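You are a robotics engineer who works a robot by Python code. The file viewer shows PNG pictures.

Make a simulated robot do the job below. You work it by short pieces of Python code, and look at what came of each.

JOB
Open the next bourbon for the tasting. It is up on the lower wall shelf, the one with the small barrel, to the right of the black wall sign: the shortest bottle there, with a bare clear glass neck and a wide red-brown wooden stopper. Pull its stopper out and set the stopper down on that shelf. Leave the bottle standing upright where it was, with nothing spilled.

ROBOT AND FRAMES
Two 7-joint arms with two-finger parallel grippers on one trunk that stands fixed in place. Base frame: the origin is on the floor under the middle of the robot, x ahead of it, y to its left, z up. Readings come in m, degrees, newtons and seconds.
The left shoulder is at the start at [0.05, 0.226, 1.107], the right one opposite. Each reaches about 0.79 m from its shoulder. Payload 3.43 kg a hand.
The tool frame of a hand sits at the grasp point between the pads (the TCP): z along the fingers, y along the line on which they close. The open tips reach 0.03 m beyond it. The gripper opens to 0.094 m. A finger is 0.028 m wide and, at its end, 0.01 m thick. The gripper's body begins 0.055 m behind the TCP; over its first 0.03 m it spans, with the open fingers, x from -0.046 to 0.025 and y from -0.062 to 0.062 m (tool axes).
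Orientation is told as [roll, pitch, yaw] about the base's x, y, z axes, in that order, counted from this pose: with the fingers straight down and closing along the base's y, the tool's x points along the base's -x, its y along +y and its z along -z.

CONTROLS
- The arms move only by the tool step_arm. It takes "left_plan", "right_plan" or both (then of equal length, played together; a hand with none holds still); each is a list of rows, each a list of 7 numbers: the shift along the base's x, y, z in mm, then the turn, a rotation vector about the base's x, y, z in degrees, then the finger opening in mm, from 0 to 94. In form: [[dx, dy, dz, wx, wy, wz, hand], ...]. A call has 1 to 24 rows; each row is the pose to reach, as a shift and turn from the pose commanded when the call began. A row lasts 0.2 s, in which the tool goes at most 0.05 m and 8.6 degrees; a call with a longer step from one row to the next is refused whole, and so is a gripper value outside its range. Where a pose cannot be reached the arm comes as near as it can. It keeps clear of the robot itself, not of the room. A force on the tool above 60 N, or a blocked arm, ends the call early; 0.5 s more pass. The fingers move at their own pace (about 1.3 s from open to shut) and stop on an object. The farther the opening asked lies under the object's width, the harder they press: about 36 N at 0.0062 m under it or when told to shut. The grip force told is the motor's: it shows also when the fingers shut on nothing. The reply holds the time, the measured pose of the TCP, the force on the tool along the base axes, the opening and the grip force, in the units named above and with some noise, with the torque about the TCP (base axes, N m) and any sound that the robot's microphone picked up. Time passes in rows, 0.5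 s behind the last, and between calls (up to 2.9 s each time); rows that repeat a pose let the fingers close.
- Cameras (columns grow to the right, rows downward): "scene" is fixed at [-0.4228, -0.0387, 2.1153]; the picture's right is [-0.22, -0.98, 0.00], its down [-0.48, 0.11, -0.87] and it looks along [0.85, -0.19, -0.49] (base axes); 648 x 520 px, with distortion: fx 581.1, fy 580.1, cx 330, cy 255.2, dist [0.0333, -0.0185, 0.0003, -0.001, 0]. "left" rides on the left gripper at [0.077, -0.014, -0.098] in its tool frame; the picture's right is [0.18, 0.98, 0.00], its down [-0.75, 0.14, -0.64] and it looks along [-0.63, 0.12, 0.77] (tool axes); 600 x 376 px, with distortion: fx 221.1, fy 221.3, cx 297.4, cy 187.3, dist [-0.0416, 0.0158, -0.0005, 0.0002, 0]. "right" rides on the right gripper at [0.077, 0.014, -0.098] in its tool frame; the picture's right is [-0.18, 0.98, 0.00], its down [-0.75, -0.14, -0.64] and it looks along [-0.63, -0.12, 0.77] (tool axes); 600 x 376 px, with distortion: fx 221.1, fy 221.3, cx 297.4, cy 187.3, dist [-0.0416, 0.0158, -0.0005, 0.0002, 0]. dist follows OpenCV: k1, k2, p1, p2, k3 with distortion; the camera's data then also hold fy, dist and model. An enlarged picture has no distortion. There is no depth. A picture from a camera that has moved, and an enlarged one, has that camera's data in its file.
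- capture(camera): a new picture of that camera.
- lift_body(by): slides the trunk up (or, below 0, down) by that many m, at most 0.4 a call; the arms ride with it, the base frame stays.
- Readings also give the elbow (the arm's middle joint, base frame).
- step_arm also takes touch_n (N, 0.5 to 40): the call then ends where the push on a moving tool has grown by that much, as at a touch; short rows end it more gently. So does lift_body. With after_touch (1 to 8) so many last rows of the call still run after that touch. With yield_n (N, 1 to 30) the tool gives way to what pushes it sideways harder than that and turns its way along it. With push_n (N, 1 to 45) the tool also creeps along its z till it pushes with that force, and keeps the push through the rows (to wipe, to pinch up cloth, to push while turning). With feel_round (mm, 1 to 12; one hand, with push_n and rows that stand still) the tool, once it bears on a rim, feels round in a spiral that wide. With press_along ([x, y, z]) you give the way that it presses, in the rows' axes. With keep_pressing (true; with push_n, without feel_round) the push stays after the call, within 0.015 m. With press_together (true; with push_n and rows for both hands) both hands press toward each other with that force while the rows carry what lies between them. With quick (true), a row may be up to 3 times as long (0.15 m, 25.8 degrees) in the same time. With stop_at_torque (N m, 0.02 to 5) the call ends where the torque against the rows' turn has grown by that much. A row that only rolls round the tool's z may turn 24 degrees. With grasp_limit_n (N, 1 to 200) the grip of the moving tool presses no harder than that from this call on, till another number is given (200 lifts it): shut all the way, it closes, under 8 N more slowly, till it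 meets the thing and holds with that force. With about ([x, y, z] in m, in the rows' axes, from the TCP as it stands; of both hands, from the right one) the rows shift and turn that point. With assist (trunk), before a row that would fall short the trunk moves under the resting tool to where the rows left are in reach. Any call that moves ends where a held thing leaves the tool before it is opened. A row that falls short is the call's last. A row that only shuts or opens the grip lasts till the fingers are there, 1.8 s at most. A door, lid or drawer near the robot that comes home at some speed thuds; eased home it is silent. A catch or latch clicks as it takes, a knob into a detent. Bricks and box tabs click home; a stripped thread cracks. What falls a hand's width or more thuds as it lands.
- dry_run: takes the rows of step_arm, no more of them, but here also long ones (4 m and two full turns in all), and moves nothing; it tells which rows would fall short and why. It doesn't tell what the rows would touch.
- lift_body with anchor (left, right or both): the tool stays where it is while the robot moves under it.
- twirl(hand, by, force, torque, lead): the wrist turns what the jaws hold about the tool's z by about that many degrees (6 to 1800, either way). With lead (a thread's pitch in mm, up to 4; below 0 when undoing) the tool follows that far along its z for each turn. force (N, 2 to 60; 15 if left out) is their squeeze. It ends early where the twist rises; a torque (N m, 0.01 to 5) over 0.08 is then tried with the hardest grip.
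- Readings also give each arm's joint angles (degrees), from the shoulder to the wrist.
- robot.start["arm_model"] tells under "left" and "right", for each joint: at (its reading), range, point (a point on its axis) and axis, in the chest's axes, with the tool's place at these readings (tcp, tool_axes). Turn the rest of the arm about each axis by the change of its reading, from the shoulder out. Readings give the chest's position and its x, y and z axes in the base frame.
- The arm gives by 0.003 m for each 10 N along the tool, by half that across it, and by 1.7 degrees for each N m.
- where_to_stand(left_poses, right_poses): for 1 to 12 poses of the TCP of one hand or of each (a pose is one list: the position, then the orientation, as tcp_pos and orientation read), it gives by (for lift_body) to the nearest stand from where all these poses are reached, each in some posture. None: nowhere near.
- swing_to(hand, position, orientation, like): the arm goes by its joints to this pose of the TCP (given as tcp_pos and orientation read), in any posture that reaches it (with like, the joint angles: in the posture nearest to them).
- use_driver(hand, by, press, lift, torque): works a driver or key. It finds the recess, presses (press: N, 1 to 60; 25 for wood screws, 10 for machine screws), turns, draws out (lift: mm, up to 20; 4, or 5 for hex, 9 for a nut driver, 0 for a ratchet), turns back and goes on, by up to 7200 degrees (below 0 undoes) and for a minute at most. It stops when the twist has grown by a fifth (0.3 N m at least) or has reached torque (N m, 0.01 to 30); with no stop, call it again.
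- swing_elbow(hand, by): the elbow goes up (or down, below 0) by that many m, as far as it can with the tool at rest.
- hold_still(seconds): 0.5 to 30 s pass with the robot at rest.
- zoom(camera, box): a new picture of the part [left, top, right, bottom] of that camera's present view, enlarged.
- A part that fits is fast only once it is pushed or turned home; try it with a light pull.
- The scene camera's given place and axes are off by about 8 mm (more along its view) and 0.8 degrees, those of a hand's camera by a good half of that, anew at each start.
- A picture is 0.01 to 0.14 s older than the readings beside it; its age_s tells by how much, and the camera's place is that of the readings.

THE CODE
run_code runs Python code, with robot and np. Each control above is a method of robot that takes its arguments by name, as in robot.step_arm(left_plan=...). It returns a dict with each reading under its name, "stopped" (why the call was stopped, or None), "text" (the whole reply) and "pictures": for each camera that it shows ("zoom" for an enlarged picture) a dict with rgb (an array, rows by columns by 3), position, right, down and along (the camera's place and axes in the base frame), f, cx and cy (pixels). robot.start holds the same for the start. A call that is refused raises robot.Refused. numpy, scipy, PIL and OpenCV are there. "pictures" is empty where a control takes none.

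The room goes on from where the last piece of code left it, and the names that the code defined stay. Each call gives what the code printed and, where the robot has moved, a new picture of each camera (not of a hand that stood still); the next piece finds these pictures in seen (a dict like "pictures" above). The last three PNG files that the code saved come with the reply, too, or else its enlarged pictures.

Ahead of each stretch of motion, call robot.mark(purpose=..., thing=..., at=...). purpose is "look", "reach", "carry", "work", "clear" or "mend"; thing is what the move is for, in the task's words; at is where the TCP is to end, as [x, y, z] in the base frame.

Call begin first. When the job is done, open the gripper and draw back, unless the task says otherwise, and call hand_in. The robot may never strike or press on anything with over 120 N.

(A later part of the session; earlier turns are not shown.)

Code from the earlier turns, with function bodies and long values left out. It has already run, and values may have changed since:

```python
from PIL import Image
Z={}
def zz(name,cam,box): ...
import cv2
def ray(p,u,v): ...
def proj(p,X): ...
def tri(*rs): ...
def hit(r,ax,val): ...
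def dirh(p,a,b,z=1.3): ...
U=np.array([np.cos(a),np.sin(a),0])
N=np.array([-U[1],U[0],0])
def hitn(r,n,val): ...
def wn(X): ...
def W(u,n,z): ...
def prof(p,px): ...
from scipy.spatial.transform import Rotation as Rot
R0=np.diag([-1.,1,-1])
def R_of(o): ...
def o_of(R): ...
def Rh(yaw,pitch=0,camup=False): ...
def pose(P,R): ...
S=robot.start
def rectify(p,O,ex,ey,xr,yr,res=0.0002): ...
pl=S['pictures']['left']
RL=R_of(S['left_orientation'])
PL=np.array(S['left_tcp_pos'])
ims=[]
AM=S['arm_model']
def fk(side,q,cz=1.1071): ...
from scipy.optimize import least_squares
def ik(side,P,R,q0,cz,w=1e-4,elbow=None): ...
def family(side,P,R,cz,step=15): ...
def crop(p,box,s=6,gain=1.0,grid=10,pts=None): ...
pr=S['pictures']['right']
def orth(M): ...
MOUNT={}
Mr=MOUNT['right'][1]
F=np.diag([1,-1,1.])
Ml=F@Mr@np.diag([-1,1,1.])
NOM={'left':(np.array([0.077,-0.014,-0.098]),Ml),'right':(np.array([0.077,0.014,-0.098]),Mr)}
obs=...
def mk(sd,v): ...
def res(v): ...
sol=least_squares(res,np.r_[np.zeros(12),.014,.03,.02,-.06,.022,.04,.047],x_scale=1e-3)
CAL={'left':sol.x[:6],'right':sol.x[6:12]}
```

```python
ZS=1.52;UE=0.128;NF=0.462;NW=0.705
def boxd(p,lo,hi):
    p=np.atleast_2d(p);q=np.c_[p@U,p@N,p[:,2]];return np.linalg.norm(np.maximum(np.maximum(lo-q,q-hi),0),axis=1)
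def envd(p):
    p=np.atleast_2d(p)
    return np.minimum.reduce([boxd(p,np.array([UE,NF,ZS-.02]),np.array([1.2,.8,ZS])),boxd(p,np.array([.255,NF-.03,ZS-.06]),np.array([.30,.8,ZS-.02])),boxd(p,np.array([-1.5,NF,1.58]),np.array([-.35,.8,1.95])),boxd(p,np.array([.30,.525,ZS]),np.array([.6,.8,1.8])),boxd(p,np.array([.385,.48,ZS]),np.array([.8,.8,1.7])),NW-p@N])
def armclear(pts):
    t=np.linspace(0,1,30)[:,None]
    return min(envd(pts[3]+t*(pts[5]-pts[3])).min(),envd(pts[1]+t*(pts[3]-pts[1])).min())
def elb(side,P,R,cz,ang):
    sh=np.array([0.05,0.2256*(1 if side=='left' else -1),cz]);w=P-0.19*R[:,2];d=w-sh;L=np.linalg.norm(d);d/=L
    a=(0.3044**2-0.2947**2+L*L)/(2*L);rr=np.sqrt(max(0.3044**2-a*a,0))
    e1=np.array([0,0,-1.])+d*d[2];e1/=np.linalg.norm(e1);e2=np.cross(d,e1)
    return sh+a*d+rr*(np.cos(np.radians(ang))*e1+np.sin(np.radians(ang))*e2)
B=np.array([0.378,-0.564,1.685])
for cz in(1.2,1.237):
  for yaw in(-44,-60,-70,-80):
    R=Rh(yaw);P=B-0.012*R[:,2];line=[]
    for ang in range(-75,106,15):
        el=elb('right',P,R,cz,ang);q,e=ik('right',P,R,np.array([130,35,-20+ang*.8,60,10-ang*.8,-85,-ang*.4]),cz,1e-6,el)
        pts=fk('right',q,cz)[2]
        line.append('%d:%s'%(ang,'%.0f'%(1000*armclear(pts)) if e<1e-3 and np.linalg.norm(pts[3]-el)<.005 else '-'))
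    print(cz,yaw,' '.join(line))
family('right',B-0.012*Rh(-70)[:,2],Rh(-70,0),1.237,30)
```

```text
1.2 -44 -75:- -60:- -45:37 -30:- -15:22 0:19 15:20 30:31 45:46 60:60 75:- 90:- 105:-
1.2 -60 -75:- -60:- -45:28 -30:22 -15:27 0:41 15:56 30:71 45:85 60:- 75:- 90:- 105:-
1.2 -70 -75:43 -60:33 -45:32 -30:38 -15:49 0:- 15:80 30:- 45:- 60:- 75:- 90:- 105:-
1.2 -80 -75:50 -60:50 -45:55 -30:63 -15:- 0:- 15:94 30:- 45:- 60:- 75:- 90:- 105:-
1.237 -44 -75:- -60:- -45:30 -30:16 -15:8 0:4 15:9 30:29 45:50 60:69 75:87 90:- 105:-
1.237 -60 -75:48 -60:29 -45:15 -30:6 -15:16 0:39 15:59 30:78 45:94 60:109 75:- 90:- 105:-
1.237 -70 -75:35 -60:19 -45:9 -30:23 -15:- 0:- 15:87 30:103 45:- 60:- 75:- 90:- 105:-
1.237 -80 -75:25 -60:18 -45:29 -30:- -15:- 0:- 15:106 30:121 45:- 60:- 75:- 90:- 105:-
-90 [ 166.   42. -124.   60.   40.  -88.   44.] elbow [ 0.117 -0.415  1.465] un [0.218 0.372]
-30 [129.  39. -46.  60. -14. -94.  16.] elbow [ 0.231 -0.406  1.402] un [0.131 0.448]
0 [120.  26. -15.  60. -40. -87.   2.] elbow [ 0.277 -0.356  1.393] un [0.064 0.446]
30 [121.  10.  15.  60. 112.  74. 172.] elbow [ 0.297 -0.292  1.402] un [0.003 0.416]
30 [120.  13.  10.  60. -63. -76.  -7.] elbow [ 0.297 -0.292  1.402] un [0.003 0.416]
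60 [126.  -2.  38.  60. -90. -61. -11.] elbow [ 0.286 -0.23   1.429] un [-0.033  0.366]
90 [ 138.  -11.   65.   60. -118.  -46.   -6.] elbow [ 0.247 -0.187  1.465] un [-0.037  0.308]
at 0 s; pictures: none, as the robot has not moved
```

```python
CZ=1.227
qr0=np.array(S['right_joint angles'])
Rg=Rh(-60);Ppre=B-0.11*Rg[:,2]
def simswing(side,q0,q1,cz,n=13):
    P0=fk(side,q0,cz)[0];P1=fk(side,q1,cz)[0];d=(P1-P0)/np.linalg.norm(P1-P0)
    for t in np.linspace(0,1,n):
        P,R,pts=fk(side,q0+t*(q1-q0),cz)
        hp=np.array([[x,y,z] for x in(-.046,.025) for y in(-.07,.07) for z in(-.055,-.12)]+[[0,-.06,.03],[0,.06,.03],[.1,.015,-.098]])@R.T+P
        print('%.2f'%t,P,'dev %.3f'%np.linalg.norm(np.cross(P-P0,d)),'z',R[:,2].round(2),'arm %.3f hand %.3f'%(armclear(pts),envd(hp).min()))
for ang in(30,45):
    el=elb('right',Ppre,Rg,CZ,ang);qpre,e=ik('right',Ppre,Rg,np.array([122,10,20,80,-60,-75,-15.]),CZ,1e-6,el);print(ang,qpre,e)
    simswing('right',qr0,qpre,CZ)
print('place')
family('right',W(0.19,0.50,1.56),Rh(-44,-20,True),CZ,30)
print('rdv');family('right',[0.42,0.05,1.27],Rh(30,0),CZ,30)
```

```text
30 [122.14     2.5423  11.7441  75.3441 -62.0299 -88.2049 -21.2032] 3.101090217324277e-10
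0.00 [ 0.4829 -0.226   1.2538] dev 0.000 z [-0. -0. -1.] arm 0.182 hand 0.119
0.08 [ 0.509  -0.1498  1.3128] dev 0.100 z [ 0.26  0.32 -0.91] arm 0.174 hand 0.146
0.17 [ 0.5125 -0.0818  1.3981] dev 0.202 z [ 0.41  0.62 -0.67] arm 0.167 hand 0.095
0.25 [ 0.4903 -0.0344  1.5006] dev 0.291 z [ 0.45  0.84 -0.31] arm 0.160 hand 0.077
0.33 [ 0.4457 -0.017   1.6078] dev 0.357 z [0.37 0.92 0.09] arm 0.155 hand 0.105
0.42 [ 0.3869 -0.0345  1.7067] dev 0.389 z [0.21 0.85 0.48] arm 0.152 hand 0.147
0.50 [ 0.3256 -0.0853  1.7856] dev 0.385 z [0.04 0.63 0.78] arm 0.150 hand 0.209
0.58 [ 0.2739 -0.1619  1.8363] dev 0.346 z [-0.1   0.29  0.95] arm 0.149 hand 0.269
0.67 [ 0.2415 -0.2519  1.8549] dev 0.280 z [-0.15 -0.11  0.98] arm 0.148 hand 0.239
0.75 [ 0.2335 -0.3402  1.8427] dev 0.199 z [-0.1  -0.48  0.87] arm 0.148 hand 0.200
0.83 [ 0.2493 -0.4124  1.8046] dev 0.117 z [ 0.05 -0.77  0.64] arm 0.148 hand 0.147
0.92 [ 0.2825 -0.4572  1.7489] dev 0.047 z [ 0.27 -0.9   0.33] arm 0.145 hand 0.103
1.00 [ 0.323  -0.4687  1.685 ] dev 0.000 z [ 0.5  -0.87 -0.  ] arm 0.143 hand 0.086
45 [124.8916  -6.0377  23.8356  75.3447 -73.4417 -79.6025 -24.7424] 8.413942609491702e-10
0.00 [ 0.4829 -0.226   1.2538] dev 0.000 z [-0. -0. -1.] arm 0.182 hand 0.119
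0.08 [ 0.5075 -0.1465  1.319 ] dev 0.105 z [ 0.27  0.31 -0.91] arm 0.173 hand 0.140
0.17 [ 0.5062 -0.0754  1.4096] dev 0.212 z [ 0.43  0.61 -0.66] arm 0.166 hand 0.091
0.25 [ 0.4764 -0.0254  1.5157] dev 0.305 z [ 0.45  0.84 -0.3 ] arm 0.160 hand 0.097
0.33 [ 0.4221 -0.0068  1.6246] dev 0.373 z [0.35 0.93 0.1 ] arm 0.157 hand 0.115
0.42 [ 0.3537 -0.0249  1.7232] dev 0.406 z [0.17 0.86 0.48] arm 0.156 hand 0.173
0.50 [ 0.2848 -0.0783  1.8001] dev 0.402 z [-0.04  0.64  0.77] arm 0.157 hand 0.240
0.58 [ 0.2293 -0.1589  1.8479] dev 0.362 z [-0.19  0.29  0.94] arm 0.159 hand 0.279
0.67 [ 0.1981 -0.2532  1.8636] dev 0.294 z [-0.24 -0.11  0.96] arm 0.162 hand 0.246
0.75 [ 0.1964 -0.3449  1.8486] dev 0.211 z [-0.17 -0.5   0.85] arm 0.163 hand 0.210
0.83 [ 0.2227 -0.4185  1.8084] dev 0.126 z [ 0.   -0.78  0.63] arm 0.163 hand 0.153
0.92 [ 0.269  -0.4617  1.7509] dev 0.052 z [ 0.25 -0.91  0.33] arm 0.162 hand 0.093
1.00 [ 0.323  -0.4687  1.685 ] dev 0.000 z [ 0.5  -0.87 -0.  ] arm 0.161 hand 0.086
place
-60 [ 39. 130.  24.  98. -92.  96.  41.] elbow [-0.063 -0.452  1.397] un [0.369 0.269]
90 [129.  -2.  28.  98. 105. 110. -56.] elbow [ 0.275 -0.222  1.432] un [-0.031  0.352]
90 [ 129.   -2.   28.   98.  -75. -110.  124.] elbow [ 0.275 -0.222  1.432] un [-0.031  0.352]
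120 [143. -20.  51.  98.  85.  87. -58.] elbow [ 0.214 -0.138  1.468] un [-0.049  0.25 ]
120 [143. -20.  51.  98. -95. -87. 122.] elbow [ 0.214 -0.138  1.468] un [-0.049  0.25 ]
rdv
-150 [ 147.    9. -126.  133. -164.   67.  -38.] elbow [ 0.221 -0.252  1.477] un [0.027 0.334]
-120 [ 123.   21. -108.  133.   14.  -74.  115.] elbow [ 0.297 -0.315  1.381] un [0.02  0.432]
-90 [ 94.  23. -84. 133.   9. -80.  87.] elbow [ 0.336 -0.328  1.25 ] un [0.003 0.469]
-60 [ 67.  15. -61. 133.   2. -82.  59.] elbow [ 0.328 -0.288  1.119] un [-0.021  0.436]
-30 [ 45.  -1. -45. 133.  -5. -82.  31.] elbow [ 0.275 -0.205  1.023] un [-0.044  0.34 ]
0 [ 28. -21. -36. 133. -11. -78.   3.] elbow [ 0.191 -0.101  0.988] un [-0.06   0.208]
at 0 s; pictures: none, as the robot has not moved
```

```python
def rot(ax,deg): return Rot.from_rotvec(np.array(ax,float)*np.radians(deg)).as_matrix()
for sd in('right','left'):
    P,R,pts=fk(sd,np.zeros(7),0);print(P,R.round(2),pts.round(4))
    axs=[]
    for i in range(7):
        q=np.zeros(7);q[i]=10;axs.append(Rot.from_matrix(fk(sd,q,0)[1]@R.T).as_rotvec()/np.radians(10))
    print(np.round(axs,2))
```

```text
[ 0.05   -0.2257 -0.7879] [[-1. -0.  0.]
 [-0.  1.  0.]
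 [-0.  0. -1.]] [[ 0.05   -0.1612  0.    ]
 [ 0.05   -0.2256  0.    ]
 [ 0.05   -0.2256 -0.0912]
 [ 0.07   -0.2257 -0.3039]
 [ 0.0501 -0.2257 -0.3979]
 [ 0.0501 -0.2256 -0.5979]
 [ 0.05   -0.2256 -0.6529]]
[[-0. -1. -0.]
 [-1. -0. -0.]
 [ 0. -0. -1.]
 [ 0. -1. -0.]
 [ 0.  0. -1.]
 [ 0. -1. -0.]
 [ 0.  0. -1.]]
[ 0.0501  0.2256 -0.7878] [[-1.  0.  0.]
 [ 0.  1.  0.]
 [-0.  0. -1.]] [[ 0.05    0.1612  0.    ]
 [ 0.05    0.2256  0.    ]
 [ 0.05    0.2257 -0.0912]
 [ 0.0701  0.2257 -0.3038]
 [ 0.0501  0.2256 -0.3978]
 [ 0.0501  0.2255 -0.5978]
 [ 0.0501  0.2256 -0.6528]]
[[ 0. -1.  0.]
 [ 1. -0. -0.]
 [ 0. -0.  1.]
 [-0. -1. -0.]
 [-0. -0.  1.]
 [-0. -1. -0.]
 [-0. -0.  1.]]
at 0 s; pictures: none, as the robot has not moved
```

```python
RG=np.array(AM['right']['range'])
def Rx(a):c,s=np.cos(a),np.sin(a);return np.array([[1,0,0],[0,c,-s],[0,s,c]])
def Ry(a):c,s=np.cos(a),np.sin(a);return np.array([[c,0,s],[0,1,0],[-s,0,c]])
def Rz(a):c,s=np.cos(a),np.sin(a);return np.array([[c,-s,0],[s,c,0],[0,0,1]])
def fk(side,q,cz):
    g=1 if side=='left' else -1;a=np.radians(q);sh=np.array([0.05,0.2256*g,cz])
    R3=Ry(-a[0])@Rx(g*a[1])@Rz(g*a[2]);el=sh+R3@[0.02,0,-0.3039];R4=R3@Ry(-a[3]);w=el+R4@[-0.02,0,-0.294]
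    R7=R4@Rz(g*a[4])@Ry(-a[5])@Rz(g*a[6])@R0
    return w+0.19*R7[:,2],R7,np.array([sh,sh,sh,el,el,w,w+0.055*R7[:,2]])
wrap=lambda a:(a+180)%360-180
def aik(side,P,R,cz,ang,lim=True):
    g=1 if side=='left' else -1;sh=np.array([0.05,0.2256*g,cz]);w=P-0.19*R[:,2];d=w-sh;L=np.linalg.norm(d);d=d/L
    l1,l2=np.hypot(.02,.3039),np.hypot(.02,.294);c=(L*L-l1*l1-l2*l2)/(2*l1*l2)
    if abs(c)>1:return []
    q4=np.arccos(c)+np.arctan2(.02,.3039)+np.arctan2(.02,.294)
    e0=np.array([0.02,0,-0.3039]);w0=e0+Ry(-q4)@[-0.02,0,-0.294];d0=w0/np.linalg.norm(w0);p0=e0-d0*(e0@d0);p0/=np.linalg.norm(p0)
    e1=np.array([0,0,-1.])+d*d[2];e1/=np.linalg.norm(e1);e2=np.cross(d,e1);p=np.cos(np.radians(ang))*e1+np.sin(np.radians(ang))*e2
    R3=np.c_[d,p,np.cross(d,p)]@np.c_[d0,p0,np.cross(d0,p0)].T
    b=np.arcsin(-R3[1,2]);a_=np.arctan2(R3[0,2],R3[2,2]);c_=np.arctan2(R3[1,0],R3[1,1])
    Mw=(R3@Ry(-q4)).T@R@R0;be=np.arccos(np.clip(Mw[2,2],-1,1));al=np.arctan2(Mw[1,2],Mw[0,2]);ga=np.arctan2(Mw[2,1],-Mw[2,0])
    out=[]
    for s_ in((a_,b,c_),(a_+np.pi,np.pi-b,c_+np.pi)):
        for w_ in((al,be,ga),(al+np.pi,-be,ga+np.pi)):
            q=wrap(np.degrees([-s_[0],g*s_[1],g*s_[2],q4,g*w_[0],-w_[1],g*w_[2]]))
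            if not lim or np.all((q>=RG[:,0]-.3)&(q<=RG[:,1]+.3)):out.append(q)
    return out
def angof(side,q,cz):
    pts=fk(side,q,cz)[2];d=pts[5]-pts[1];d/=np.linalg.norm(d);e1=np.array([0,0,-1.])+d*d[2];e1/=np.linalg.norm(e1);e2=np.cross(d,e1);v=pts[3]-pts[1]
    return np.degrees(np.arctan2(v@e2,v@e1))
P,R,_=fk('right',qr0,1.1071);print(P,angof('right',qr0,1.1071),aik('right',P,R,1.1071,angof('right',qr0,1.1071)))
def family(side,P,R,cz,step=15):
    for ang in range(-180,180,step):
        for q in aik(side,np.array(P),R,cz,ang):
            pts=fk(side,q,cz)[2];print(ang,np.round(q),'el',pts[3].round(3),'clear %.0f'%(1000*armclear(pts)))
for cz in(1.19,1.235):
  for pit in(0,-15):
   for yaw in(-15,-30,-44,-60,-75):
    R=Rh(yaw,pit);P=B-0.012*R[:,2];line=[]
    for ang in range(-135,121,15):
        s_=aik('right',P,R,cz,ang)
        if s_:line.append('%d:%.0f'%(ang,1000*armclear(fk('right',s_[0],cz)[2])))
    print(cz,pit,yaw,' '.join(line))
for pit in(0,-10):
  print('place',pit);family('right',W(0.19,0.49,1.555),Rh(-50,pit,True),CZ,20)
```

```text
[ 0.4829 -0.226   1.1339] -81.56537605721914 [array([ 109.8,   38.7,  -79.2,   79.8,  102.3, -115.2,   45.4]), array([ 109.8,   38.7,  -79.2,   79.8,  -77.7,  115.2, -134.6])]
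1.19 0 -15 -90:61 -75:51 -60:41 -45:34 -30:30 -15:33 0:31 15:30 30:30 45:32 60:37 75:44 90:52 105:61 120:70
1.19 0 -30 -90:75 -75:61 -60:48 -45:43 -30:38 -15:31 0:26 15:25 30:27 45:32 60:41 75:52 90:65 105:78 120:91
1.19 0 -44 -90:82 -75:68 -60:54 -45:42 -30:33 -15:27 0:24 15:25 30:33 45:46 60:60 75:74 90:86 105:97 120:106
1.19 0 -60 -90:67 -75:54 -60:42 -45:33 -30:28 -15:32 0:43 15:56 30:69 45:82 60:93 75:102 90:110 105:116 120:120
1.19 0 -75 -105:66 -90:57 -75:51 -60:48 -45:51 -30:58 -15:67 0:77 15:87 30:96 45:105 60:112 75:117 90:121 105:123 120:124
1.19 -15 -15 
1.19 -15 -30 
1.19 -15 -44 
1.19 -15 -60 
1.19 -15 -75 
1.235 0 -15 -105:70 -90:70 -75:59 -60:38 -45:19 -30:2 -15:8 0:6 15:1 30:1 45:6 60:15 75:28 90:46 105:66 120:70
1.235 0 -30 -105:104 -90:83 -75:60 -60:37 -45:18 -30:17 -15:13 0:6 15:4 30:6 45:14 60:32 75:53 90:73 105:91 120:107
1.235 0 -44 -105:102 -90:77 -75:52 -60:35 -45:30 -30:17 -15:8 0:5 15:9 30:29 45:50 60:69 75:86 90:102 105:114 120:125
1.235 0 -60 -105:91 -90:69 -75:49 -60:30 -45:16 -30:6 -15:17 0:39 15:59 30:77 45:94 60:108 75:120 90:129 105:136 120:141
1.235 0 -75 -105:69 -90:49 -75:30 -60:16 -45:18 -30:37 -15:59 0:80 15:97 30:112 45:125 60:135 75:142 90:148 105:151 120:153
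1.235 -15 -15 -90:70 -75:70 -60:70 -45:68 -30:66 -15:65 0:62 15:61 30:62 45:64 60:67 75:70 90:70 105:70 120:70
1.235 -15 -30 -90:95 -75:80 -60:67 -45:59 -30:55 -15:47 0:42 15:41 30:44 45:50 60:59 75:72 90:86 105:100 120:113
1.235 -15 -44 -90:98 -75:82 -60:71 -45:58 -30:47 -15:40 0:37 15:39 30:48 45:62 60:78 75:93 90:107 105:120 120:131
1.235 -15 -60 -90:88 -75:74 -60:61 -45:50 -30:43 -15:42 0:50 15:63 30:77 45:91 60:105 75:117 90:127 105:135 120:141
1.235 -15 -75 -105:87 -90:79 -75:73 -60:69 -45:68 -30:70 -15:75 0:81 15:90 30:98 45:105 60:113 75:119 90:124 105:127 120:129
place 0
-80 [  53.  141.    4.  117.   77.  -75. -123.] el [-0.126 -0.417  1.385] clear 158
-80 [  53.  141.    4.  117. -103.   75.   57.] el [-0.126 -0.417  1.385] clear 158
-60 [  48.  124.   18.  117.   67.  -92. -128.] el [-0.069 -0.473  1.358] clear 139
-60 [  48.  124.   18.  117. -113.   92.   52.] el [-0.069 -0.473  1.358] clear 139
-40 [  29.  110.   47.  117.   55. -107. -137.] el [ 0.006 -0.506  1.337] clear 104
-40 [  29.  110.   47.  117. -125.  107.   43.] el [ 0.006 -0.506  1.337] clear 104
80 [ 118.   -3.   23.  117.  -60. -102.  122.] el [ 0.31  -0.218  1.385] clear 141
80 [118.  -3.  23. 117. 120. 102. -58.] el [ 0.31  -0.218  1.385] clear 141
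100 [126. -18.  36. 117. -71. -86. 115.] el [ 0.277 -0.145  1.413] clear 161
100 [126. -18.  36. 117. 109.  86. -65.] el [ 0.277 -0.145  1.413] clear 161
place -10
-80 [  48.  142.    8.  109.   86.  -82. -128.] el [-0.115 -0.413  1.402] clear 162
-80 [ 48. 142.   8. 109. -94.  82.  52.] el [-0.115 -0.413  1.402] clear 162
-60 [  41.  126.   25.  109.   75.  -98. -131.] el [-0.059 -0.466  1.379] clear 137
-60 [  41.  126.   25.  109. -105.   98.   49.] el [-0.059 -0.466  1.379] clear 137
-40 [  21.  114.   55.  109.   62. -113. -137.] el [ 0.012 -0.497  1.359] clear 98
-40 [  21.  114.   55.  109. -118.  113.   43.] el [ 0.012 -0.497  1.359] clear 98
80 [ 122.   -2.   23.  109.  -69. -106.  124.] el [ 0.299 -0.22   1.402] clear 140
80 [122.  -2.  23. 109. 111. 106. -56.] el [ 0.299 -0.22   1.402] clear 140
100 [130. -16.  36. 109. -81. -90. 120.] el [ 0.267 -0.151  1.427] clear 163
100 [130. -16.  36. 109.  99.  90. -60.] el [ 0.267 -0.151  1.427] clear 163
at 0 s; pictures: none, as the robot has not moved
```

```python
for cz,pit,yaw in[(1.227,-10,-60),(1.227,-10,-70),(1.227,-12,-65),(1.227,-12,-70),(1.227,-15,-70)]:
  for dz in(0,0.015):
    R=Rh(yaw,pit);P=B-0.014*R[:,2]+[0,0,dz+.003];line=[]
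    for ang in range(-135,31,15):
        s_=aik('right',P,R,cz,ang)
        if s_:line.append('%d:%.0f'%(ang,1000*armclear(fk('right',s_[0],cz)[2])));j4=s_[0][3]
    print(cz,pit,yaw,dz,' '.join(line),'j4 %.0f'%j4)
Rg=Rh(-65,-10);Ppre=B-0.11*Rg[:,2]*[1,1,0]+[0,0,.005]
family('right',Ppre,Rg,CZ,15)
qpre=[q for q in aik('right',Ppre,Rg,CZ,-85) if q[5]>0][0];print(qpre)
simswing('right',qr0,qpre,CZ)
for yaw in(30,50,70):
    print('rdv',yaw)
    for ang in range(-120,-29,30):print(ang,[q.round() for q in aik('right',np.array([0.42,0.03,1.27]),Rh(yaw,-10),CZ,ang,False) if q[5]>0 and abs(q[1])<90])
```

```text
1.227 -10 -60 0 -90:84 -75:68 -60:54 -45:43 -30:35 -15:36 0:47 15:62 30:77 j4 43
1.227 -10 -60 0.015 -105:103 -90:91 -75:78 -60:67 -45:58 -30:52 -15:53 0:59 15:69 30:81 j4 34
1.227 -10 -70 0 -105:87 -90:74 -75:61 -60:50 -45:45 -30:47 -15:56 0:69 15:82 30:95 j4 37
1.227 -10 -70 0.015 -105:92 -90:84 -75:77 -60:72 -45:69 -30:70 -15:74 0:80 15:87 30:96 j4 25
1.227 -12 -65 0 -105:95 -90:82 -75:69 -60:57 -45:49 -30:46 -15:51 0:61 15:74 30:87 j4 36
1.227 -12 -65 0.015 -105:98 -90:91 -75:84 -60:78 -45:74 -30:73 -15:75 0:79 15:85 30:92 j4 23
1.227 -12 -70 0 -105:89 -90:77 -75:67 -60:59 -45:54 -30:56 -15:62 0:72 15:83 30:94 j4 32
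1.227 -12 -70 0.015 -105:101 -90:100 -75:100 -60:99 -45:99 -30:99 -15:99 0:100 15:100 30:101 j4 9
1.227 -15 -70 0 -105:93 -90:87 -75:83 -60:79 -45:78 -30:78 -15:80 0:84 15:89 30:94 j4 19
1.227 -15 -70 0.015  j4 19
-90 [ 168.   35. -112.   59.   46. -105.   38.] el [ 0.111 -0.384  1.48 ] clear 102
-90 [ 168.   35. -112.   59. -134.  105. -142.] el [ 0.111 -0.384  1.48 ] clear 102
-90 [ -12.  145.   68.   59.   46. -105.   38.] el [ 0.111 -0.384  1.48 ] clear 102
-90 [ -12.  145.   68.   59. -134.  105. -142.] el [ 0.111 -0.384  1.48 ] clear 102
-75 [ 159.   36.  -93.   59.   31. -109.   32.] el [ 0.142 -0.39   1.467] clear 86
-75 [ 159.   36.  -93.   59. -149.  109. -148.] el [ 0.142 -0.39   1.467] clear 86
-75 [ -21.  144.   87.   59.   31. -109.   32.] el [ 0.142 -0.39   1.467] clear 86
-75 [ -21.  144.   87.   59. -149.  109. -148.] el [ 0.142 -0.39   1.467] clear 86
-60 [ 150.   36.  -75.   59.   16. -112.   25.] el [ 0.173 -0.387  1.454] clear 70
-60 [ 150.   36.  -75.   59. -164.  112. -155.] el [ 0.173 -0.387  1.454] clear 70
-60 [ -30.  144.  105.   59.   16. -112.   25.] el [ 0.173 -0.387  1.454] clear 70
-60 [ -30.  144.  105.   59. -164.  112. -155.] el [ 0.173 -0.387  1.454] clear 70
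-45 [ 142.   33.  -57.   59.   -0. -113.   17.] el [ 0.203 -0.375  1.444] clear 61
-30 [ 136.   28.  -41.   59.  -16. -112.    9.] el [ 0.229 -0.356  1.435] clear 69
-30 [ 136.   28.  -41.   59.  164.  112. -171.] el [ 0.229 -0.356  1.435] clear 69
-15 [ 132.   22.  -26.   59.  -32. -109.    1.] el [ 0.251 -0.331  1.43 ] clear 90
0 [ 129.   15.  -12.   59.  -47. -104.   -5.] el [ 0.266 -0.301  1.429] clear 115
15 [129.   8.   1.  59. -61. -98.  -9.] el [ 0.273 -0.268  1.43 ] clear 138
15 [129.   8.   1.  59. 119.  98. 171.] el [ 0.273 -0.268  1.43 ] clear 138
30 [130.   1.  14.  59. -74. -92. -12.] el [ 0.272 -0.234  1.435] clear 158
30 [130.   1.  14.  59. 106.  92. 168.] el [ 0.272 -0.234  1.435] clear 158
45 [132.  -6.  28.  59. -87. -84. -13.] el [ 0.263 -0.203  1.444] clear 176
45 [132.  -6.  28.  59.  93.  84. 167.] el [ 0.263 -0.203  1.444] clear 176
60 [ 136.  -12.   41.   59. -100.  -77.  -13.] el [ 0.246 -0.175  1.454] clear 190
60 [136. -12.  41.  59.  80.  77. 167.] el [ 0.246 -0.175  1.454] clear 190
75 [ 142.  -17.   56.   59. -114.  -70.  -11.] el [ 0.224 -0.154  1.467] clear 201
75 [142. -17.  56.  59.  66.  70. 169.] el [ 0.224 -0.154  1.467] clear 201
90 [ 149.  -20.   71.   59. -128.  -63.   -6.] el [ 0.196 -0.14   1.48 ] clear 208
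105 [ 156.  -21.   87.   59. -145.  -58.   -0.] el [ 0.166 -0.134  1.493] clear 214
120 [ 164.  -21.  103.   59. -162.  -55.    8.] el [ 0.134 -0.136  1.506] clear 216
120 [ 164.  -21.  103.   59.   18.   55. -172.] el [ 0.134 -0.136  1.506] clear 216
[ 165.2215   35.5516 -105.5322   58.774  -138.591   106.4138 -143.9267]
0.00 [ 0.4829 -0.226   1.2538] dev 0.000 z [-0. -0. -1.] arm 0.182 hand 0.119
0.08 [ 0.497  -0.2422  1.2816] dev 0.023 z [ 0.11 -0.07 -0.99] arm 0.163 hand 0.106
0.17 [ 0.5078 -0.2599  1.3127] dev 0.043 z [ 0.22 -0.14 -0.96] arm 0.144 hand 0.097
0.25 [ 0.5146 -0.279   1.3469] dev 0.061 z [ 0.32 -0.22 -0.92] arm 0.124 hand 0.090
0.33 [ 0.517  -0.2992  1.3836] dev 0.076 z [ 0.41 -0.3  -0.86] arm 0.105 hand 0.084
0.42 [ 0.5143 -0.3203  1.4225] dev 0.086 z [ 0.48 -0.38 -0.79] arm 0.087 hand 0.073
0.50 [ 0.5061 -0.342   1.4627] dev 0.091 z [ 0.53 -0.46 -0.71] arm 0.070 hand 0.067
0.58 [ 0.4921 -0.3639  1.5037] dev 0.091 z [ 0.56 -0.55 -0.62] arm 0.058 hand 0.065
0.67 [ 0.4721 -0.3857  1.5445] dev 0.086 z [ 0.57 -0.63 -0.53] arm 0.054 hand 0.069
0.75 [ 0.4459 -0.4071  1.5845] dev 0.074 z [ 0.56 -0.7  -0.43] arm 0.058 hand 0.072
0.83 [ 0.4137 -0.4278  1.6226] dev 0.056 z [ 0.53 -0.77 -0.34] arm 0.069 hand 0.073
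0.92 [ 0.3757 -0.4475  1.658 ] dev 0.031 z [ 0.48 -0.84 -0.25] arm 0.084 hand 0.080
1.00 [ 0.3322 -0.4658  1.69  ] dev 0.000 z [ 0.42 -0.89 -0.17] arm 0.098 hand 0.093
rdv 30
-120 [array([ 128.,   26., -106.,  133., -151.,   65.,  -72.])]
-90 [array([  98.,   27.,  -79.,  133., -154.,   78.,  -98.])]
-60 [array([  71.,   17.,  -56.,  133., -162.,   89., -124.])]
-30 [array([  51.,   -2.,  -40.,  133., -174.,   95., -151.])]
rdv 50
-120 [array([ 133.,   36., -116.,  131., -165.,   33.,  -68.])]
-90 [array([  99.,   40.,  -82.,  131., -145.,   45., -109.])]
-60 [array([  69.,   29.,  -51.,  131., -140.,   62., -136.])]
-30 [array([  50.,    9.,  -31.,  131., -144.,   79., -159.])]
rdv 70
-120 [array([ 133.,   38., -124.,  122.,  110.,    9.,    7.])]
-90 [array([ 100.,   45.,  -85.,  122., -104.,   18., -154.])]
-60 [array([  69.,   35.,  -49.,  122., -106.,   44., -167.])]
-30 [array([  51.,   14.,  -26.,  122., -114.,   69., -178.])]
at 0 s; pictures: none, as the robot has not moved
```

```python
HP=np.array([[x,y,z] for x in(-.046,.025) for y in(-.07,0,.07) for z in(-.055,-.12)]+[[0,-.06,.03],[0,.06,.03],[.1,.015,-.098],[.1,.015,-.12]])
def swingmin(q0,q1,cz):
    a=[];h=[]
    for t in np.linspace(0,1,30):
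        P,R,pts=fk('right',q0+t*(q1-q0),cz);a.append(armclear(pts));h.append(envd(HP@R.T+P).min())
    return round(min(a),3),round(min(h),3)
for back in(.11,.15,.19):
  for yaw,pit in[(-65,-10),(-65,-3),(-72,-5),(-58,-3)]:
    R=Rh(yaw,pit);P=B-back*Rh(-68)[:,2]+[0,0,.012]
    for ang in(-85,-95):
        s_=[q for q in aik('right',P,R,CZ,ang) if q[5]>0 and q[0]>90]
        if s_:print(back,yaw,pit,ang,s_[0].round(),swingmin(qr0,s_[0],CZ))
```

```text
0.11 -65 -10 -85 [ 164.   34. -104.   55. -140.  106. -145.] (np.float64(0.057), np.float64(0.063))
0.11 -65 -10 -95 [ 169.   32. -115.   55. -130.  102. -142.] (np.float64(0.06), np.float64(0.066))
0.11 -65 -3 -85 [ 164.   38. -104.   65. -144.  104. -143.] (np.float64(0.051), np.float64(0.062))
0.11 -65 -3 -95 [ 170.   36. -116.   65. -135.  100. -139.] (np.float64(0.056), np.float64(0.066))
0.11 -72 -5 -85 [ 159.   35.  -99.   59. -153.  108. -145.] (np.float64(0.056), np.float64(0.057))
0.11 -72 -5 -95 [ 165.   33. -111.   59. -143.  106. -140.] (np.float64(0.059), np.float64(0.059))
0.11 -58 -3 -85 [ 170.   40. -110.   67. -134.   98. -142.] (np.float64(0.05), np.float64(0.065))
0.15 -65 -10 -85 [ 161.   32.  -94.   59. -147.  114. -147.] (np.float64(0.063), np.float64(0.08))
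0.15 -65 -10 -95 [ 167.   31. -105.   59. -137.  111. -142.] (np.float64(0.064), np.float64(0.084))
0.15 -65 -3 -85 [ 160.   36.  -93.   68. -151.  112. -145.] (np.float64(0.058), np.float64(0.078))
0.15 -65 -3 -95 [ 167.   36. -105.   68. -141.  109. -140.] (np.float64(0.06), np.float64(0.082))
0.15 -72 -5 -95 [ 162.   32. -102.   63. -149.  113. -142.] (np.float64(0.064), np.float64(0.078))
0.15 -58 -3 -85 [ 165.   39.  -99.   71. -140.  107. -143.] (np.float64(0.056), np.float64(0.083))
0.19 -58 -3 -95 [ 166.   36.  -97.   73. -140.  113. -142.] (np.float64(0.063), np.float64(0.1))
at 0 s; pictures: none, as the robot has not moved
```

```python
for back in(.13,.15):
  for yaw,pit in[(-65,-8),(-62,-8)]:
    R=Rh(yaw,pit);P=B-back*Rh(-72)[:,2]+[0,0,.012]
    for ang in(-90,):
        s_=[q for q in aik('right',P,R,CZ,ang) if q[5]>0 and q[0]>90]
        if s_:print(back,yaw,pit,ang,s_[0].round(),[swingmin(qr0,s_[0],c) for c in(1.107,1.15,1.227)])
R=Rh(-65,-8);P=B-.14*Rh(-72)[:,2]+[0,0,.012]
qpre=[q for q in aik('right',P,R,CZ,-90) if q[5]>0 and q[0]>90][0];print(qpre)
simswing('right',qr0,qpre,1.107)
```

```text
0.13 -65 -8 -90 [ 164.   33. -103.   59. -141.  108. -143.] [(np.float64(0.101), np.float64(0.03)), (np.float64(0.087), np.float64(0.062)), (np.float64(0.06), np.float64(0.071))]
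0.13 -62 -8 -90 [ 166.   34. -105.   60. -137.  106. -143.] [(np.float64(0.099), np.float64(0.03)), (np.float64(0.086), np.float64(0.063)), (np.float64(0.059), np.float64(0.073))]
0.15 -65 -8 -90 [ 162.   32.  -98.   61. -145.  112. -144.] [(np.float64(0.11), np.float64(0.035)), (np.float64(0.094), np.float64(0.068)), (np.float64(0.063), np.float64(0.079))]
0.15 -62 -8 -90 [ 164.   33. -100.   62. -140.  110. -143.] [(np.float64(0.108), np.float64(0.036)), (np.float64(0.092), np.float64(0.069)), (np.float64(0.061), np.float64(0.081))]
[ 162.6946   32.668  -100.5326   59.7868 -142.5721  109.6241 -143.3703]
0.00 [ 0.4829 -0.226   1.1338] dev 0.000 z [-0. -0. -1.] arm 0.200 hand 0.119
0.08 [ 0.4968 -0.2407  1.1619] dev 0.023 z [ 0.12 -0.07 -0.99] arm 0.206 hand 0.108
0.17 [ 0.5075 -0.2566  1.1934] dev 0.043 z [ 0.23 -0.15 -0.96] arm 0.212 hand 0.100
0.25 [ 0.5142 -0.2737  1.228 ] dev 0.061 z [ 0.33 -0.23 -0.92] arm 0.219 hand 0.095
0.33 [ 0.5165 -0.2915  1.2652] dev 0.075 z [ 0.41 -0.31 -0.86] arm 0.208 hand 0.089
0.42 [ 0.5139 -0.31    1.3045] dev 0.085 z [ 0.48 -0.39 -0.78] arm 0.187 hand 0.080
0.50 [ 0.5058 -0.3287  1.3453] dev 0.090 z [ 0.53 -0.48 -0.7 ] arm 0.167 hand 0.076
0.58 [ 0.492  -0.3474  1.3868] dev 0.090 z [ 0.57 -0.56 -0.61] arm 0.148 hand 0.076
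0.67 [ 0.4722 -0.3659  1.4282] dev 0.085 z [ 0.58 -0.64 -0.51] arm 0.131 hand 0.082
0.75 [ 0.4465 -0.3837  1.4688] dev 0.073 z [ 0.57 -0.71 -0.41] arm 0.117 hand 0.087
0.83 [ 0.4149 -0.4007  1.5077] dev 0.055 z [ 0.54 -0.78 -0.31] arm 0.108 hand 0.063
0.92 [ 0.3775 -0.4165  1.544 ] dev 0.030 z [ 0.49 -0.84 -0.22] arm 0.105 hand 0.033
1.00 [ 0.3347 -0.4309  1.577 ] dev 0.000 z [ 0.42 -0.9  -0.14] arm 0.110 hand 0.040
at 0 s; pictures: none, as the robot has not moved
```

```python
def show(r,sides=('right',)):
    print('t',r['t'],'stopped',r['stopped'],'chest z',r['chest position'][2])
    for sd in sides:
        q=np.array(r[sd+'_joint angles']);cz=r['chest position'][2]
        print(sd,r[sd+'_tcp_pos'],r[sd+'_orientation'],'F',r[sd+'_contact_force'],'M',r[sd+'_moment'],'w',r[sd+'_grip_width'],'g',r[sd+'_grasp_force'])
        print('   q',q,'ang %.0f'%angof(sd,q,cz),'armclear %.3f'%armclear(fk(sd,q,cz)[2]))
Pp,Rp,_=fk('right',qpre,1.177)
print(swingmin(qr0,qpre,1.177))
robot.mark(purpose='reach',thing='bourbon bottle',at=[float(v) for v in B])
r=robot.lift_body(by=0.07);show(r)
if not r['stopped']:
    r=robot.swing_to(hand='right',position=Pp.tolist(),orientation=o_of(Rp).tolist(),like=qpre.tolist());show(r);print(r['text'])
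```

```text
(np.float64(0.081), np.float64(0.075))
t 1.4 stopped None chest z 1.177
right [0.4837, -0.2257, 1.2028] [0.0, 0.0, -0.1] F [-0.6, 0.9, 0.1] M [-0.03, 0.01, -0.02] w 0.094 g 0.0
   q [ 109.9   38.8  -79.5   79.9  -77.6  114.9 -134.6] ang -82 armclear 0.200
t 3.8 stopped None chest z 1.1772
right [0.334, -0.4306, 1.6464] [0.4, -82.0, -65.3] F [-0.2, -0.7, -0.2] M [0.02, -0.04, 0.01] w 0.094 g 0.0
   q [ 164.    32.6 -103.    60.1 -140.4  109.1 -142.4] ang -92 armclear 0.107
t: 3.8
left_tcp_pos: [0.3817, 0.2266, 1.3578]
left_orientation: [-0.1, 0.1, 0.0]
left_contact_force: [1.1, 1.2, 0.6]
left_moment: [-0.01, -0.01, 0.01]
left_grip_width: 0.0941
left_grasp_force: 0.0
left_joint angles: [154.2, 34.1, -117.3, 75.8, 137.1, -115.0, 39.6]
left_elbow: [0.1715, 0.3808, 1.4063]
right_tcp_pos: [0.334, -0.4306, 1.6464]
right_orientation: [0.4, -82.0, -65.3]
right_contact_force: [-0.2, -0.7, -0.2]
right_moment: [0.02, -0.04, 0.01]
right_grip_width: 0.094
right_grasp_force: 0.0
right_joint angles: [164.0, 32.6, -103.0, 60.1, -140.4, 109.1, -142.4]
right_elbow: [0.126, -0.3734, 1.4328]
trunk travel left (down, up): [-0.205, 0.062]
chest position: [-0.0005, -0.0, 1.1772]
chest axes: [[1.0, -0.0001, -0.0002], [0.0001, 1.0, 0.0001], [0.0002, -0.0001, 1.0]]
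at 4 s; pictures: scene, right, left
```

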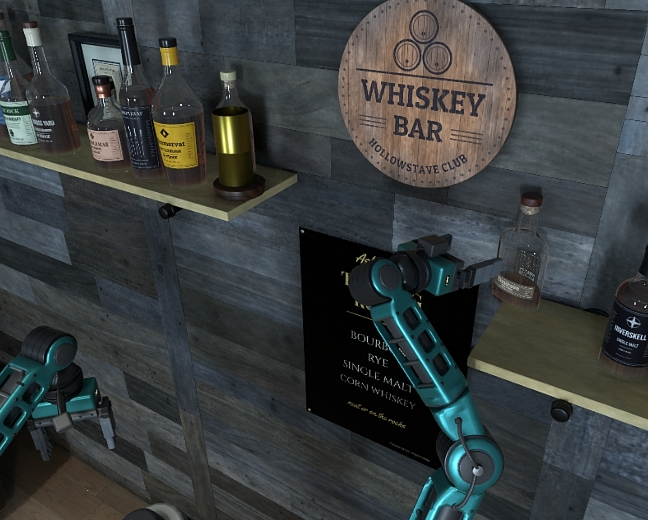

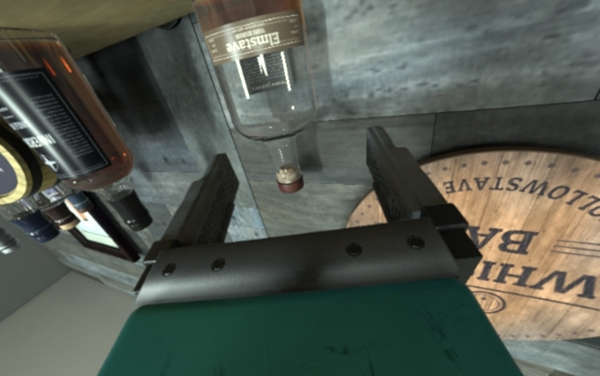

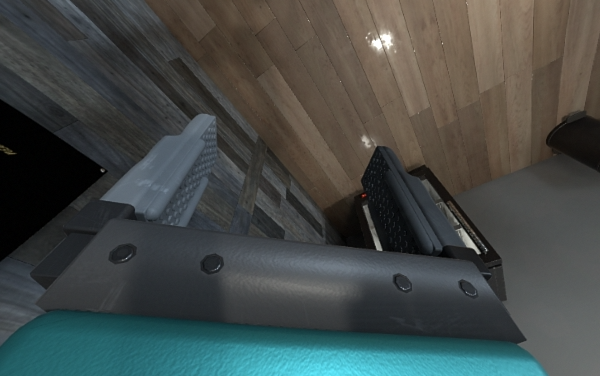

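```python
def meas(side,n=8):
    # mean tool pose over several still readings, and a calibrated, averaged picture
    Ps=[];Rs=[];ims=[];cp=[]
    for i in range(n):
        c=robot.capture(camera=side);p=c['pictures'][side];ims.append(p['rgb'].astype('f4'))
        Rc=orth(np.c_[p['right'],p['down'],p['along']]);R=Rc@NOM[side][1].T;Rs.append(R);cp.append(p['position'])
    return c,np.array(cp),Rs,ims
c,cp,Rs,ims=meas('right',3);print(c.keys(),c['text'],cp)
Rr=R_of(r['right_orientation']);print(Rr.T@(cp.mean(0)-r['right_tcp_pos']),o_of(Rs[0]),fk('right',r['right_joint angles'],1.1772)[0])
pr1=c['pictures']['right']
zz('r1','right',[230,110,350,205]);zz('r2','right',[0,120,180,290]);zz('s4','scene',[400,180,560,320])
```

```text
dict_keys(['stopped', 'text', 'taken', 'pictures']) taken [[ 0.3008 -0.327   1.5853]
 [ 0.3008 -0.327   1.5853]
 [ 0.3008 -0.327   1.5853]]
[ 0.0755  0.0138 -0.0983] [  0.6572 -81.7827 -65.7502] [ 0.3339 -0.4306  1.6468]
r1 {'position': array([ 0.3008, -0.327 ,  1.5853]), 'f': 870.6, 'cx': 329.3, 'cy': 306.4} (377, 600, 3)
r2 {'position': array([ 0.3008, -0.327 ,  1.5853]), 'f': 476.8, 'cx': 674.2, 'cy': 148.5} (377, 600, 3)
s4 {'position': array([-0.4228, -0.0387,  2.1153]), 'f': 2154.0, 'cx': -230.6, 'cy': 279.0} (520, 648, 3)
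at 4 s; pictures: r1.png, r2.png, s4.png
```

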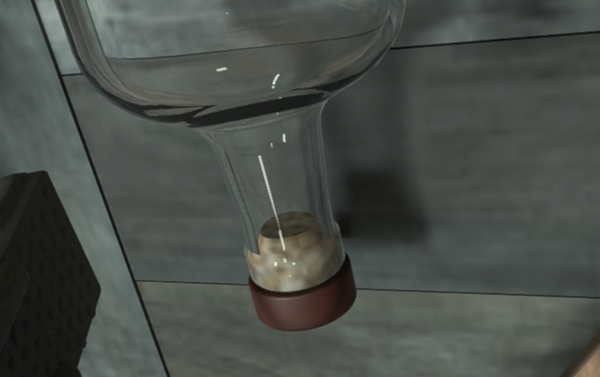

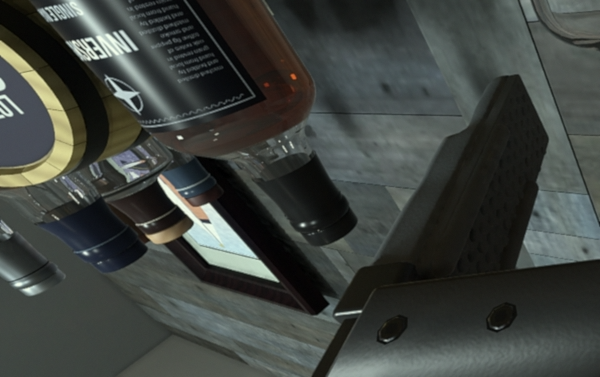

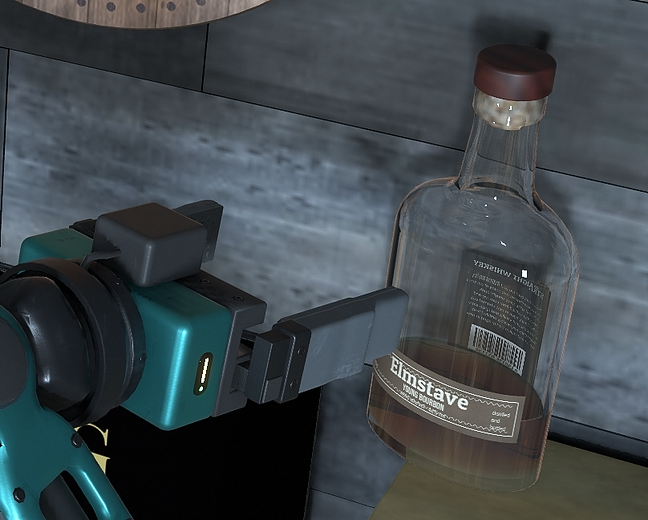

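```python
def toolpose(r,sd):
    P,R,_=fk(sd,r[sd+'_joint angles'],r['chest position'][2]);R2=R_of(r[sd+'_orientation'])
    return (P+np.array(r[sd+'_tcp_pos']))/2,orth(R+R2)
def cal(p,sd,PR):
    P,R=PR;m=mk(sd,CAL[sd]);p=dict(p);p.update(position=P+R@m['position'],right=R@m['right'],down=R@m['down'],along=R@m['along']);return p
T1=toolpose(r,'right');P1,R1=T1;r_1=r
for t_ in[(-.014,.047,.03),(.014,.047,.03),(-.014,-.047,.03),(-.014,-.057,.03),(.014,-.057,.03)]:print(t_,proj(Z['s4'],P1+R1@t_))
T0=toolpose(S,'right');TL0=toolpose(S,'left')
for t_ in[(-.014,.047,.03),(.014,.047,.03),(-.014,-.047,.03),(.014,-.047,.03)]:print(t_,proj(Z['f1'],T0[0]+T0[1]@t_),proj(Z['f2'],TL0[0]+TL0[1]@t_))
Z['r1c']=cal(Z['r1'],'right',T1)
print(tri(ray(Z['r1c'],302,287),ray(Z['top'],316,156)))
Image.fromarray(np.hstack([crop(Z['s4'],(170,180,260,290),5,1.8),crop(Z['s4'],(345,265,435,375),5,1.8)])).save('a.png')
Image.fromarray(crop(Z['r1'],(180,80,400,350),3,1.8,20)).save('b.png')
```

```text
(-0.014, 0.047, 0.03) [231.0918 215.9002]
(0.014, 0.047, 0.03) [219.1796 271.0085]
(-0.014, -0.047, 0.03) [396.9011 295.8567]
(-0.014, -0.057, 0.03) [415.9146 305.0254]
(0.014, -0.057, 0.03) [400.8134 363.2785]
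(-0.014, 0.047, 0.03) [156.9331 386.6491] [234.194  392.5493]
(0.014, 0.047, 0.03) [169.9975 442.5376] [221.3841 451.9293]
(-0.014, -0.047, 0.03) [393.6731 345.8958] [491.1652 349.0654]
(0.014, -0.047, 0.03) [410.9092 400.2619] [484.4144 406.444 ]
(array([ 0.3687, -0.5607,  1.7234]), [0.0026816227541798447, 0.002681622754179818])
at 4 s; pictures: a.png, b.png
```

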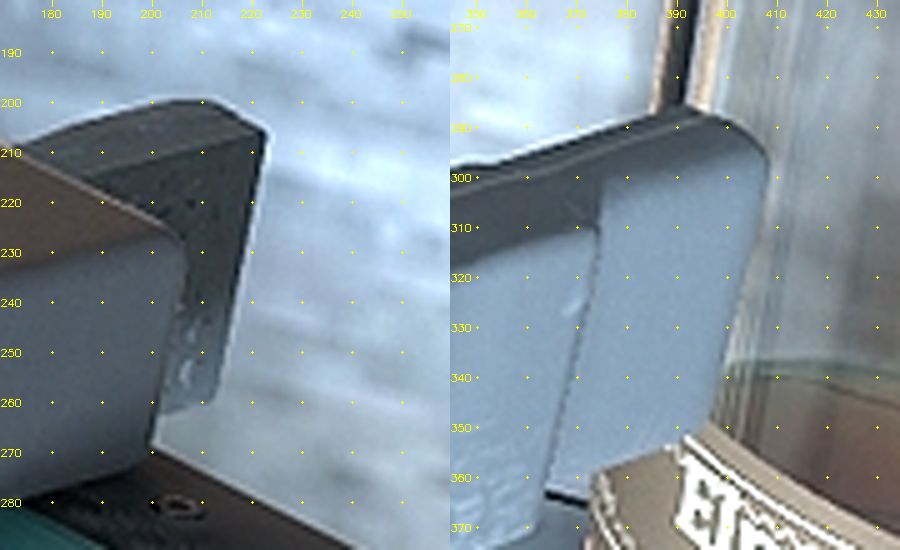

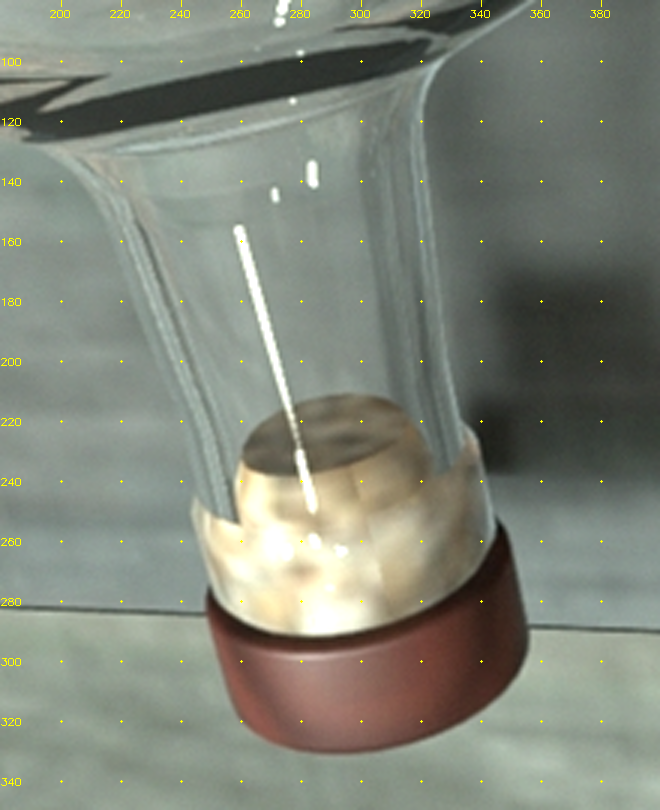

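```python
def scal(p,du=-6.7/2154,dv=-10.5/2154):
    p=dict(p);p['cx']=p['cx']+du*p['f'];p['cy']=p['cy']+dv*p['f'];return p
th=np.linspace(0,2*np.pi,120,endpoint=False)
def projm(p,Xs):
    d=Xs-p['position'];x,y=(d@p['right'])/(d@p['along']),(d@p['down'])/(d@p['along'])
    if 'dist' in p:
        k1,k2,p1,p2,_=p['dist'];r2=x*x+y*y;f=1+k1*r2+k2*r2*r2
        x,y=x*f+2*p1*x*y+p2*(r2+2*x*x),y*f+p1*(r2+2*y*y)+2*p2*x*y
    return np.c_[p['cx']+p['f']*x,p['cy']+p.get('fy',p['f'])*y]
def ring(c,rad,Rm=np.eye(3)): return c+np.c_[rad*np.cos(th),rad*np.sin(th),0*th]@Rm.T
def headpts(c,rad,h,Rm=np.eye(3),ch=.001):  # c = top centre
    a=Rm[:,2];return np.vstack([ring(c,rad-ch,Rm),ring(c-ch*a,rad,Rm),ring(c-(h-ch)*a,rad,Rm),ring(c-h*a,rad-ch,Rm)])
def sil(p,Xs,pts):
    hull=cv2.convexHull(projm(p,Xs).astype('f4'));return [cv2.pointPolygonTest(hull,(float(a),float(b)),True) for a,b in pts]
sr1=[(248.5,280),(252,296),(257,313),(270,326),(292,330.3),(320,326),(342,315),(355,297),(353,275),(349,260)]
stop=[(220,110),(214,150),(211,178),(225,201),(270,221),(330,228),(385,223),(410,203),(418,168),(424,137),(405,108),(360,88),(305,82),(250,88)]
def f(v):return np.r_[np.array(sil(Z['r1c'],headpts(v[:3],v[3],v[4]),sr1))/870*.29,np.array(sil(scal(Z['top']),headpts(v[:3],v[3],v[4]),stop))/5492*1.0]*1000
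s_=least_squares(f,[.37,-.562,1.725,.017,.015],diff_step=1e-4,x_scale=1e-3);print(s_.x,s_.fun.round(2),wn(s_.x[:3]))
TOP=s_.x[:3].copy();HR,HH=s_.x[3:]
def prof2(p,px,c):
    o,d=ray(p,*px);t=((c-o)[:2]@d[:2])/(d[:2]@d[:2]);Q=o+t*d;return round(float(np.linalg.norm((Q-c)[:2]))*1000,1),round(float(Q[2]-c[2])*1000,1)
for nm,l,r2 in[('lip',(244,248),(337,226)),('neck top',(243,228),(332,210)),('neck',(232,192),(326,175)),('neck2',(219,158),(323,140)),('fillet',(205,138),(323,112))]:print(nm,prof2(Z['r1c'],l,TOP),prof2(Z['r1c'],r2,TOP))
print('cork end',prof2(Z['r1c'],(290,224),TOP),prof2(Z['r1c'],(261,231),TOP),prof2(Z['r1c'],(318,219),TOP))
for nm,l,r2 in[('lip bot',(208,235),(393,258)),('neck top',(215,260),(380,280)),('mid',(195,340),(372,360)),('neck bot',(173,418),(368,445))]:print(nm,prof2(scal(Z['top']),l,TOP),prof2(scal(Z['top']),r2,TOP))
zz('r3','right',[150,0,350,130]);Z['r3c']=cal(Z['r3'],'right',T1)
print('wall joint',[wn(tri(ray(Z['r1c'],*a_),ray(scal(Z['b']),*b_))[0]) for a_,b_ in[((81,73),(582,214)),((135,281),(627,29))]])
```

```text
[ 0.3674 -0.5618  1.7282  0.0168  0.0143] [ 0.13 -0.08  0.03  0.12  0.18  0.18  0.14  0.47  0.17  0.5  -0.52 -0.34
 -0.1  -0.39 -0.07  0.39  0.03  0.1  -0.11 -0.09 -0.23 -0.4  -0.03 -0.08] [0.1489 0.6546 1.7282]
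lip (15.3, -25.6) (14.7, -25.6)
neck top (14.0, -32.3) (14.2, -31.4)
neck (14.4, -44.8) (14.6, -43.3)
neck2 (15.5, -56.3) (15.8, -54.5)
fillet (17.9, -63.4) (17.4, -63.0)
cork end (0.5, -29.6) (8.8, -29.7) (9.4, -29.3)
lip bot (15.7, -25.0) (15.7, -24.3)
neck top (13.8, -29.7) (14.3, -28.9)
mid (14.7, -45.7) (15.5, -44.4)
neck bot (16.1, -61.6) (17.6, -61.0)
r3 {'position': array([ 0.3008, -0.327 ,  1.5853]), 'f': 618.4, 'cx': 436.6, 'cy': 537.3} (377, 600, 3)
wall joint [array([0.2511, 0.7005, 1.6595]), array([0.2526, 0.6944, 1.7502])]
at 4 s; pictures: r3.png
```

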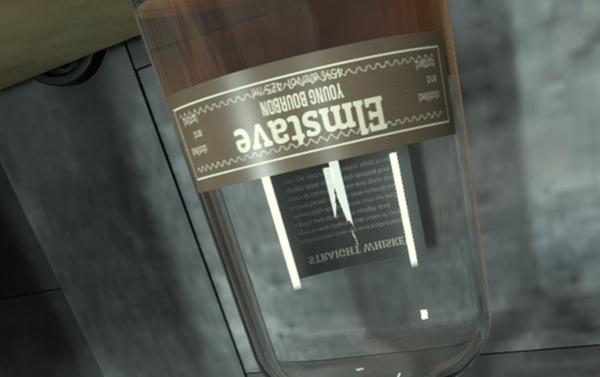

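```python
CMD={'right':[Pp.copy(),Rp.copy(),94.],'left':[np.array([0.3812,0.226,1.3573]),R_of([-0.1,0.05,0]),94.]}
def ease(t): return t*t*(3-2*t)
def rows_of(sd,poses):
    P0,R0_,_=CMD[sd]
    return [[float(v) for v in np.r_[(P-P0)*1000,np.degrees(Rot.from_matrix(R@R0_.T).as_rotvec()),g]] for P,R,g in poses]
def line(A,Bp,n,e=ease):
    rv=Rot.from_matrix(Bp[1]@A[1].T).as_rotvec();out=[]
    for i in range(1,n+1):
        s=e(i/n);out.append([A[0]+s*(np.array(Bp[0])-A[0]),Rot.from_rotvec(s*rv).as_matrix()@A[1],A[2]+s*(Bp[2]-A[2])])
    return out
def go(right=None,left=None,dry=False,**kw):
    a={}
    if right is not None:a['right_plan']=rows_of('right',right)
    if left is not None:a['left_plan']=rows_of('left',left)
    if dry:return robot.dry_run(**a)['text']
    r=robot.step_arm(**a,**kw)
    for sd,pl_ in(('right',right),('left',left)):
        if pl_ is not None:
            CMD[sd]=[np.array(pl_[-1][0]),pl_[-1][1].copy(),pl_[-1][2]]
            if r['stopped']:CMD[sd][0],CMD[sd][1]=toolpose(r,sd)
    return r
Rg=Rh(-65,-8);G=TOP-[0,0,0.037];Pg=G-0.012*Rg[:,2]
robot.mark(purpose='reach',thing='bourbon bottle',at=Pg.tolist())
r=robot.lift_body(by=0.05);show(r)
for sd in CMD:CMD[sd][0]=CMD[sd][0]+[0,0,r['chest position'][2]-1.177]
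Pn=Pg-0.045*Rh(-65)[:,2]
pl_=line(CMD['right'],[Pn,Rg,56],6)
print(go(pl_+[[Pg,Rg,56],[Pg+[0,0,.015],Rg,56]],dry=True))
r=go(pl_);show(r);print(Pn)
```

```text
t 5.1 stopped None chest z 1.2264
right [0.3352, -0.4307, 1.6976] [0.3, -81.9, -65.2] F [-0.6, -0.2, 0.1] M [-0.02, 0.01, 0.0] w 0.094 g 0.1
   q [ 163.1   32.5 -101.4   59.5 -141.7  109.3 -143.2] ang -91 armclear 0.107
every row is in reach
t 6.8 stopped None chest z 1.2264
right [0.3431, -0.5088, 1.6931] [-2.0, -82.1, -63.1] F [0.2, -0.1, 0.3] M [-0.02, 0.01, 0.01] w 0.0553 g 0.1
   q [ 162.5   38.5 -103.1   55.3 -143.4   99.6 -147.6] ang -75 armclear 0.077
[ 0.3434 -0.5103  1.6928]
at 7 s; pictures: scene, right, left
```

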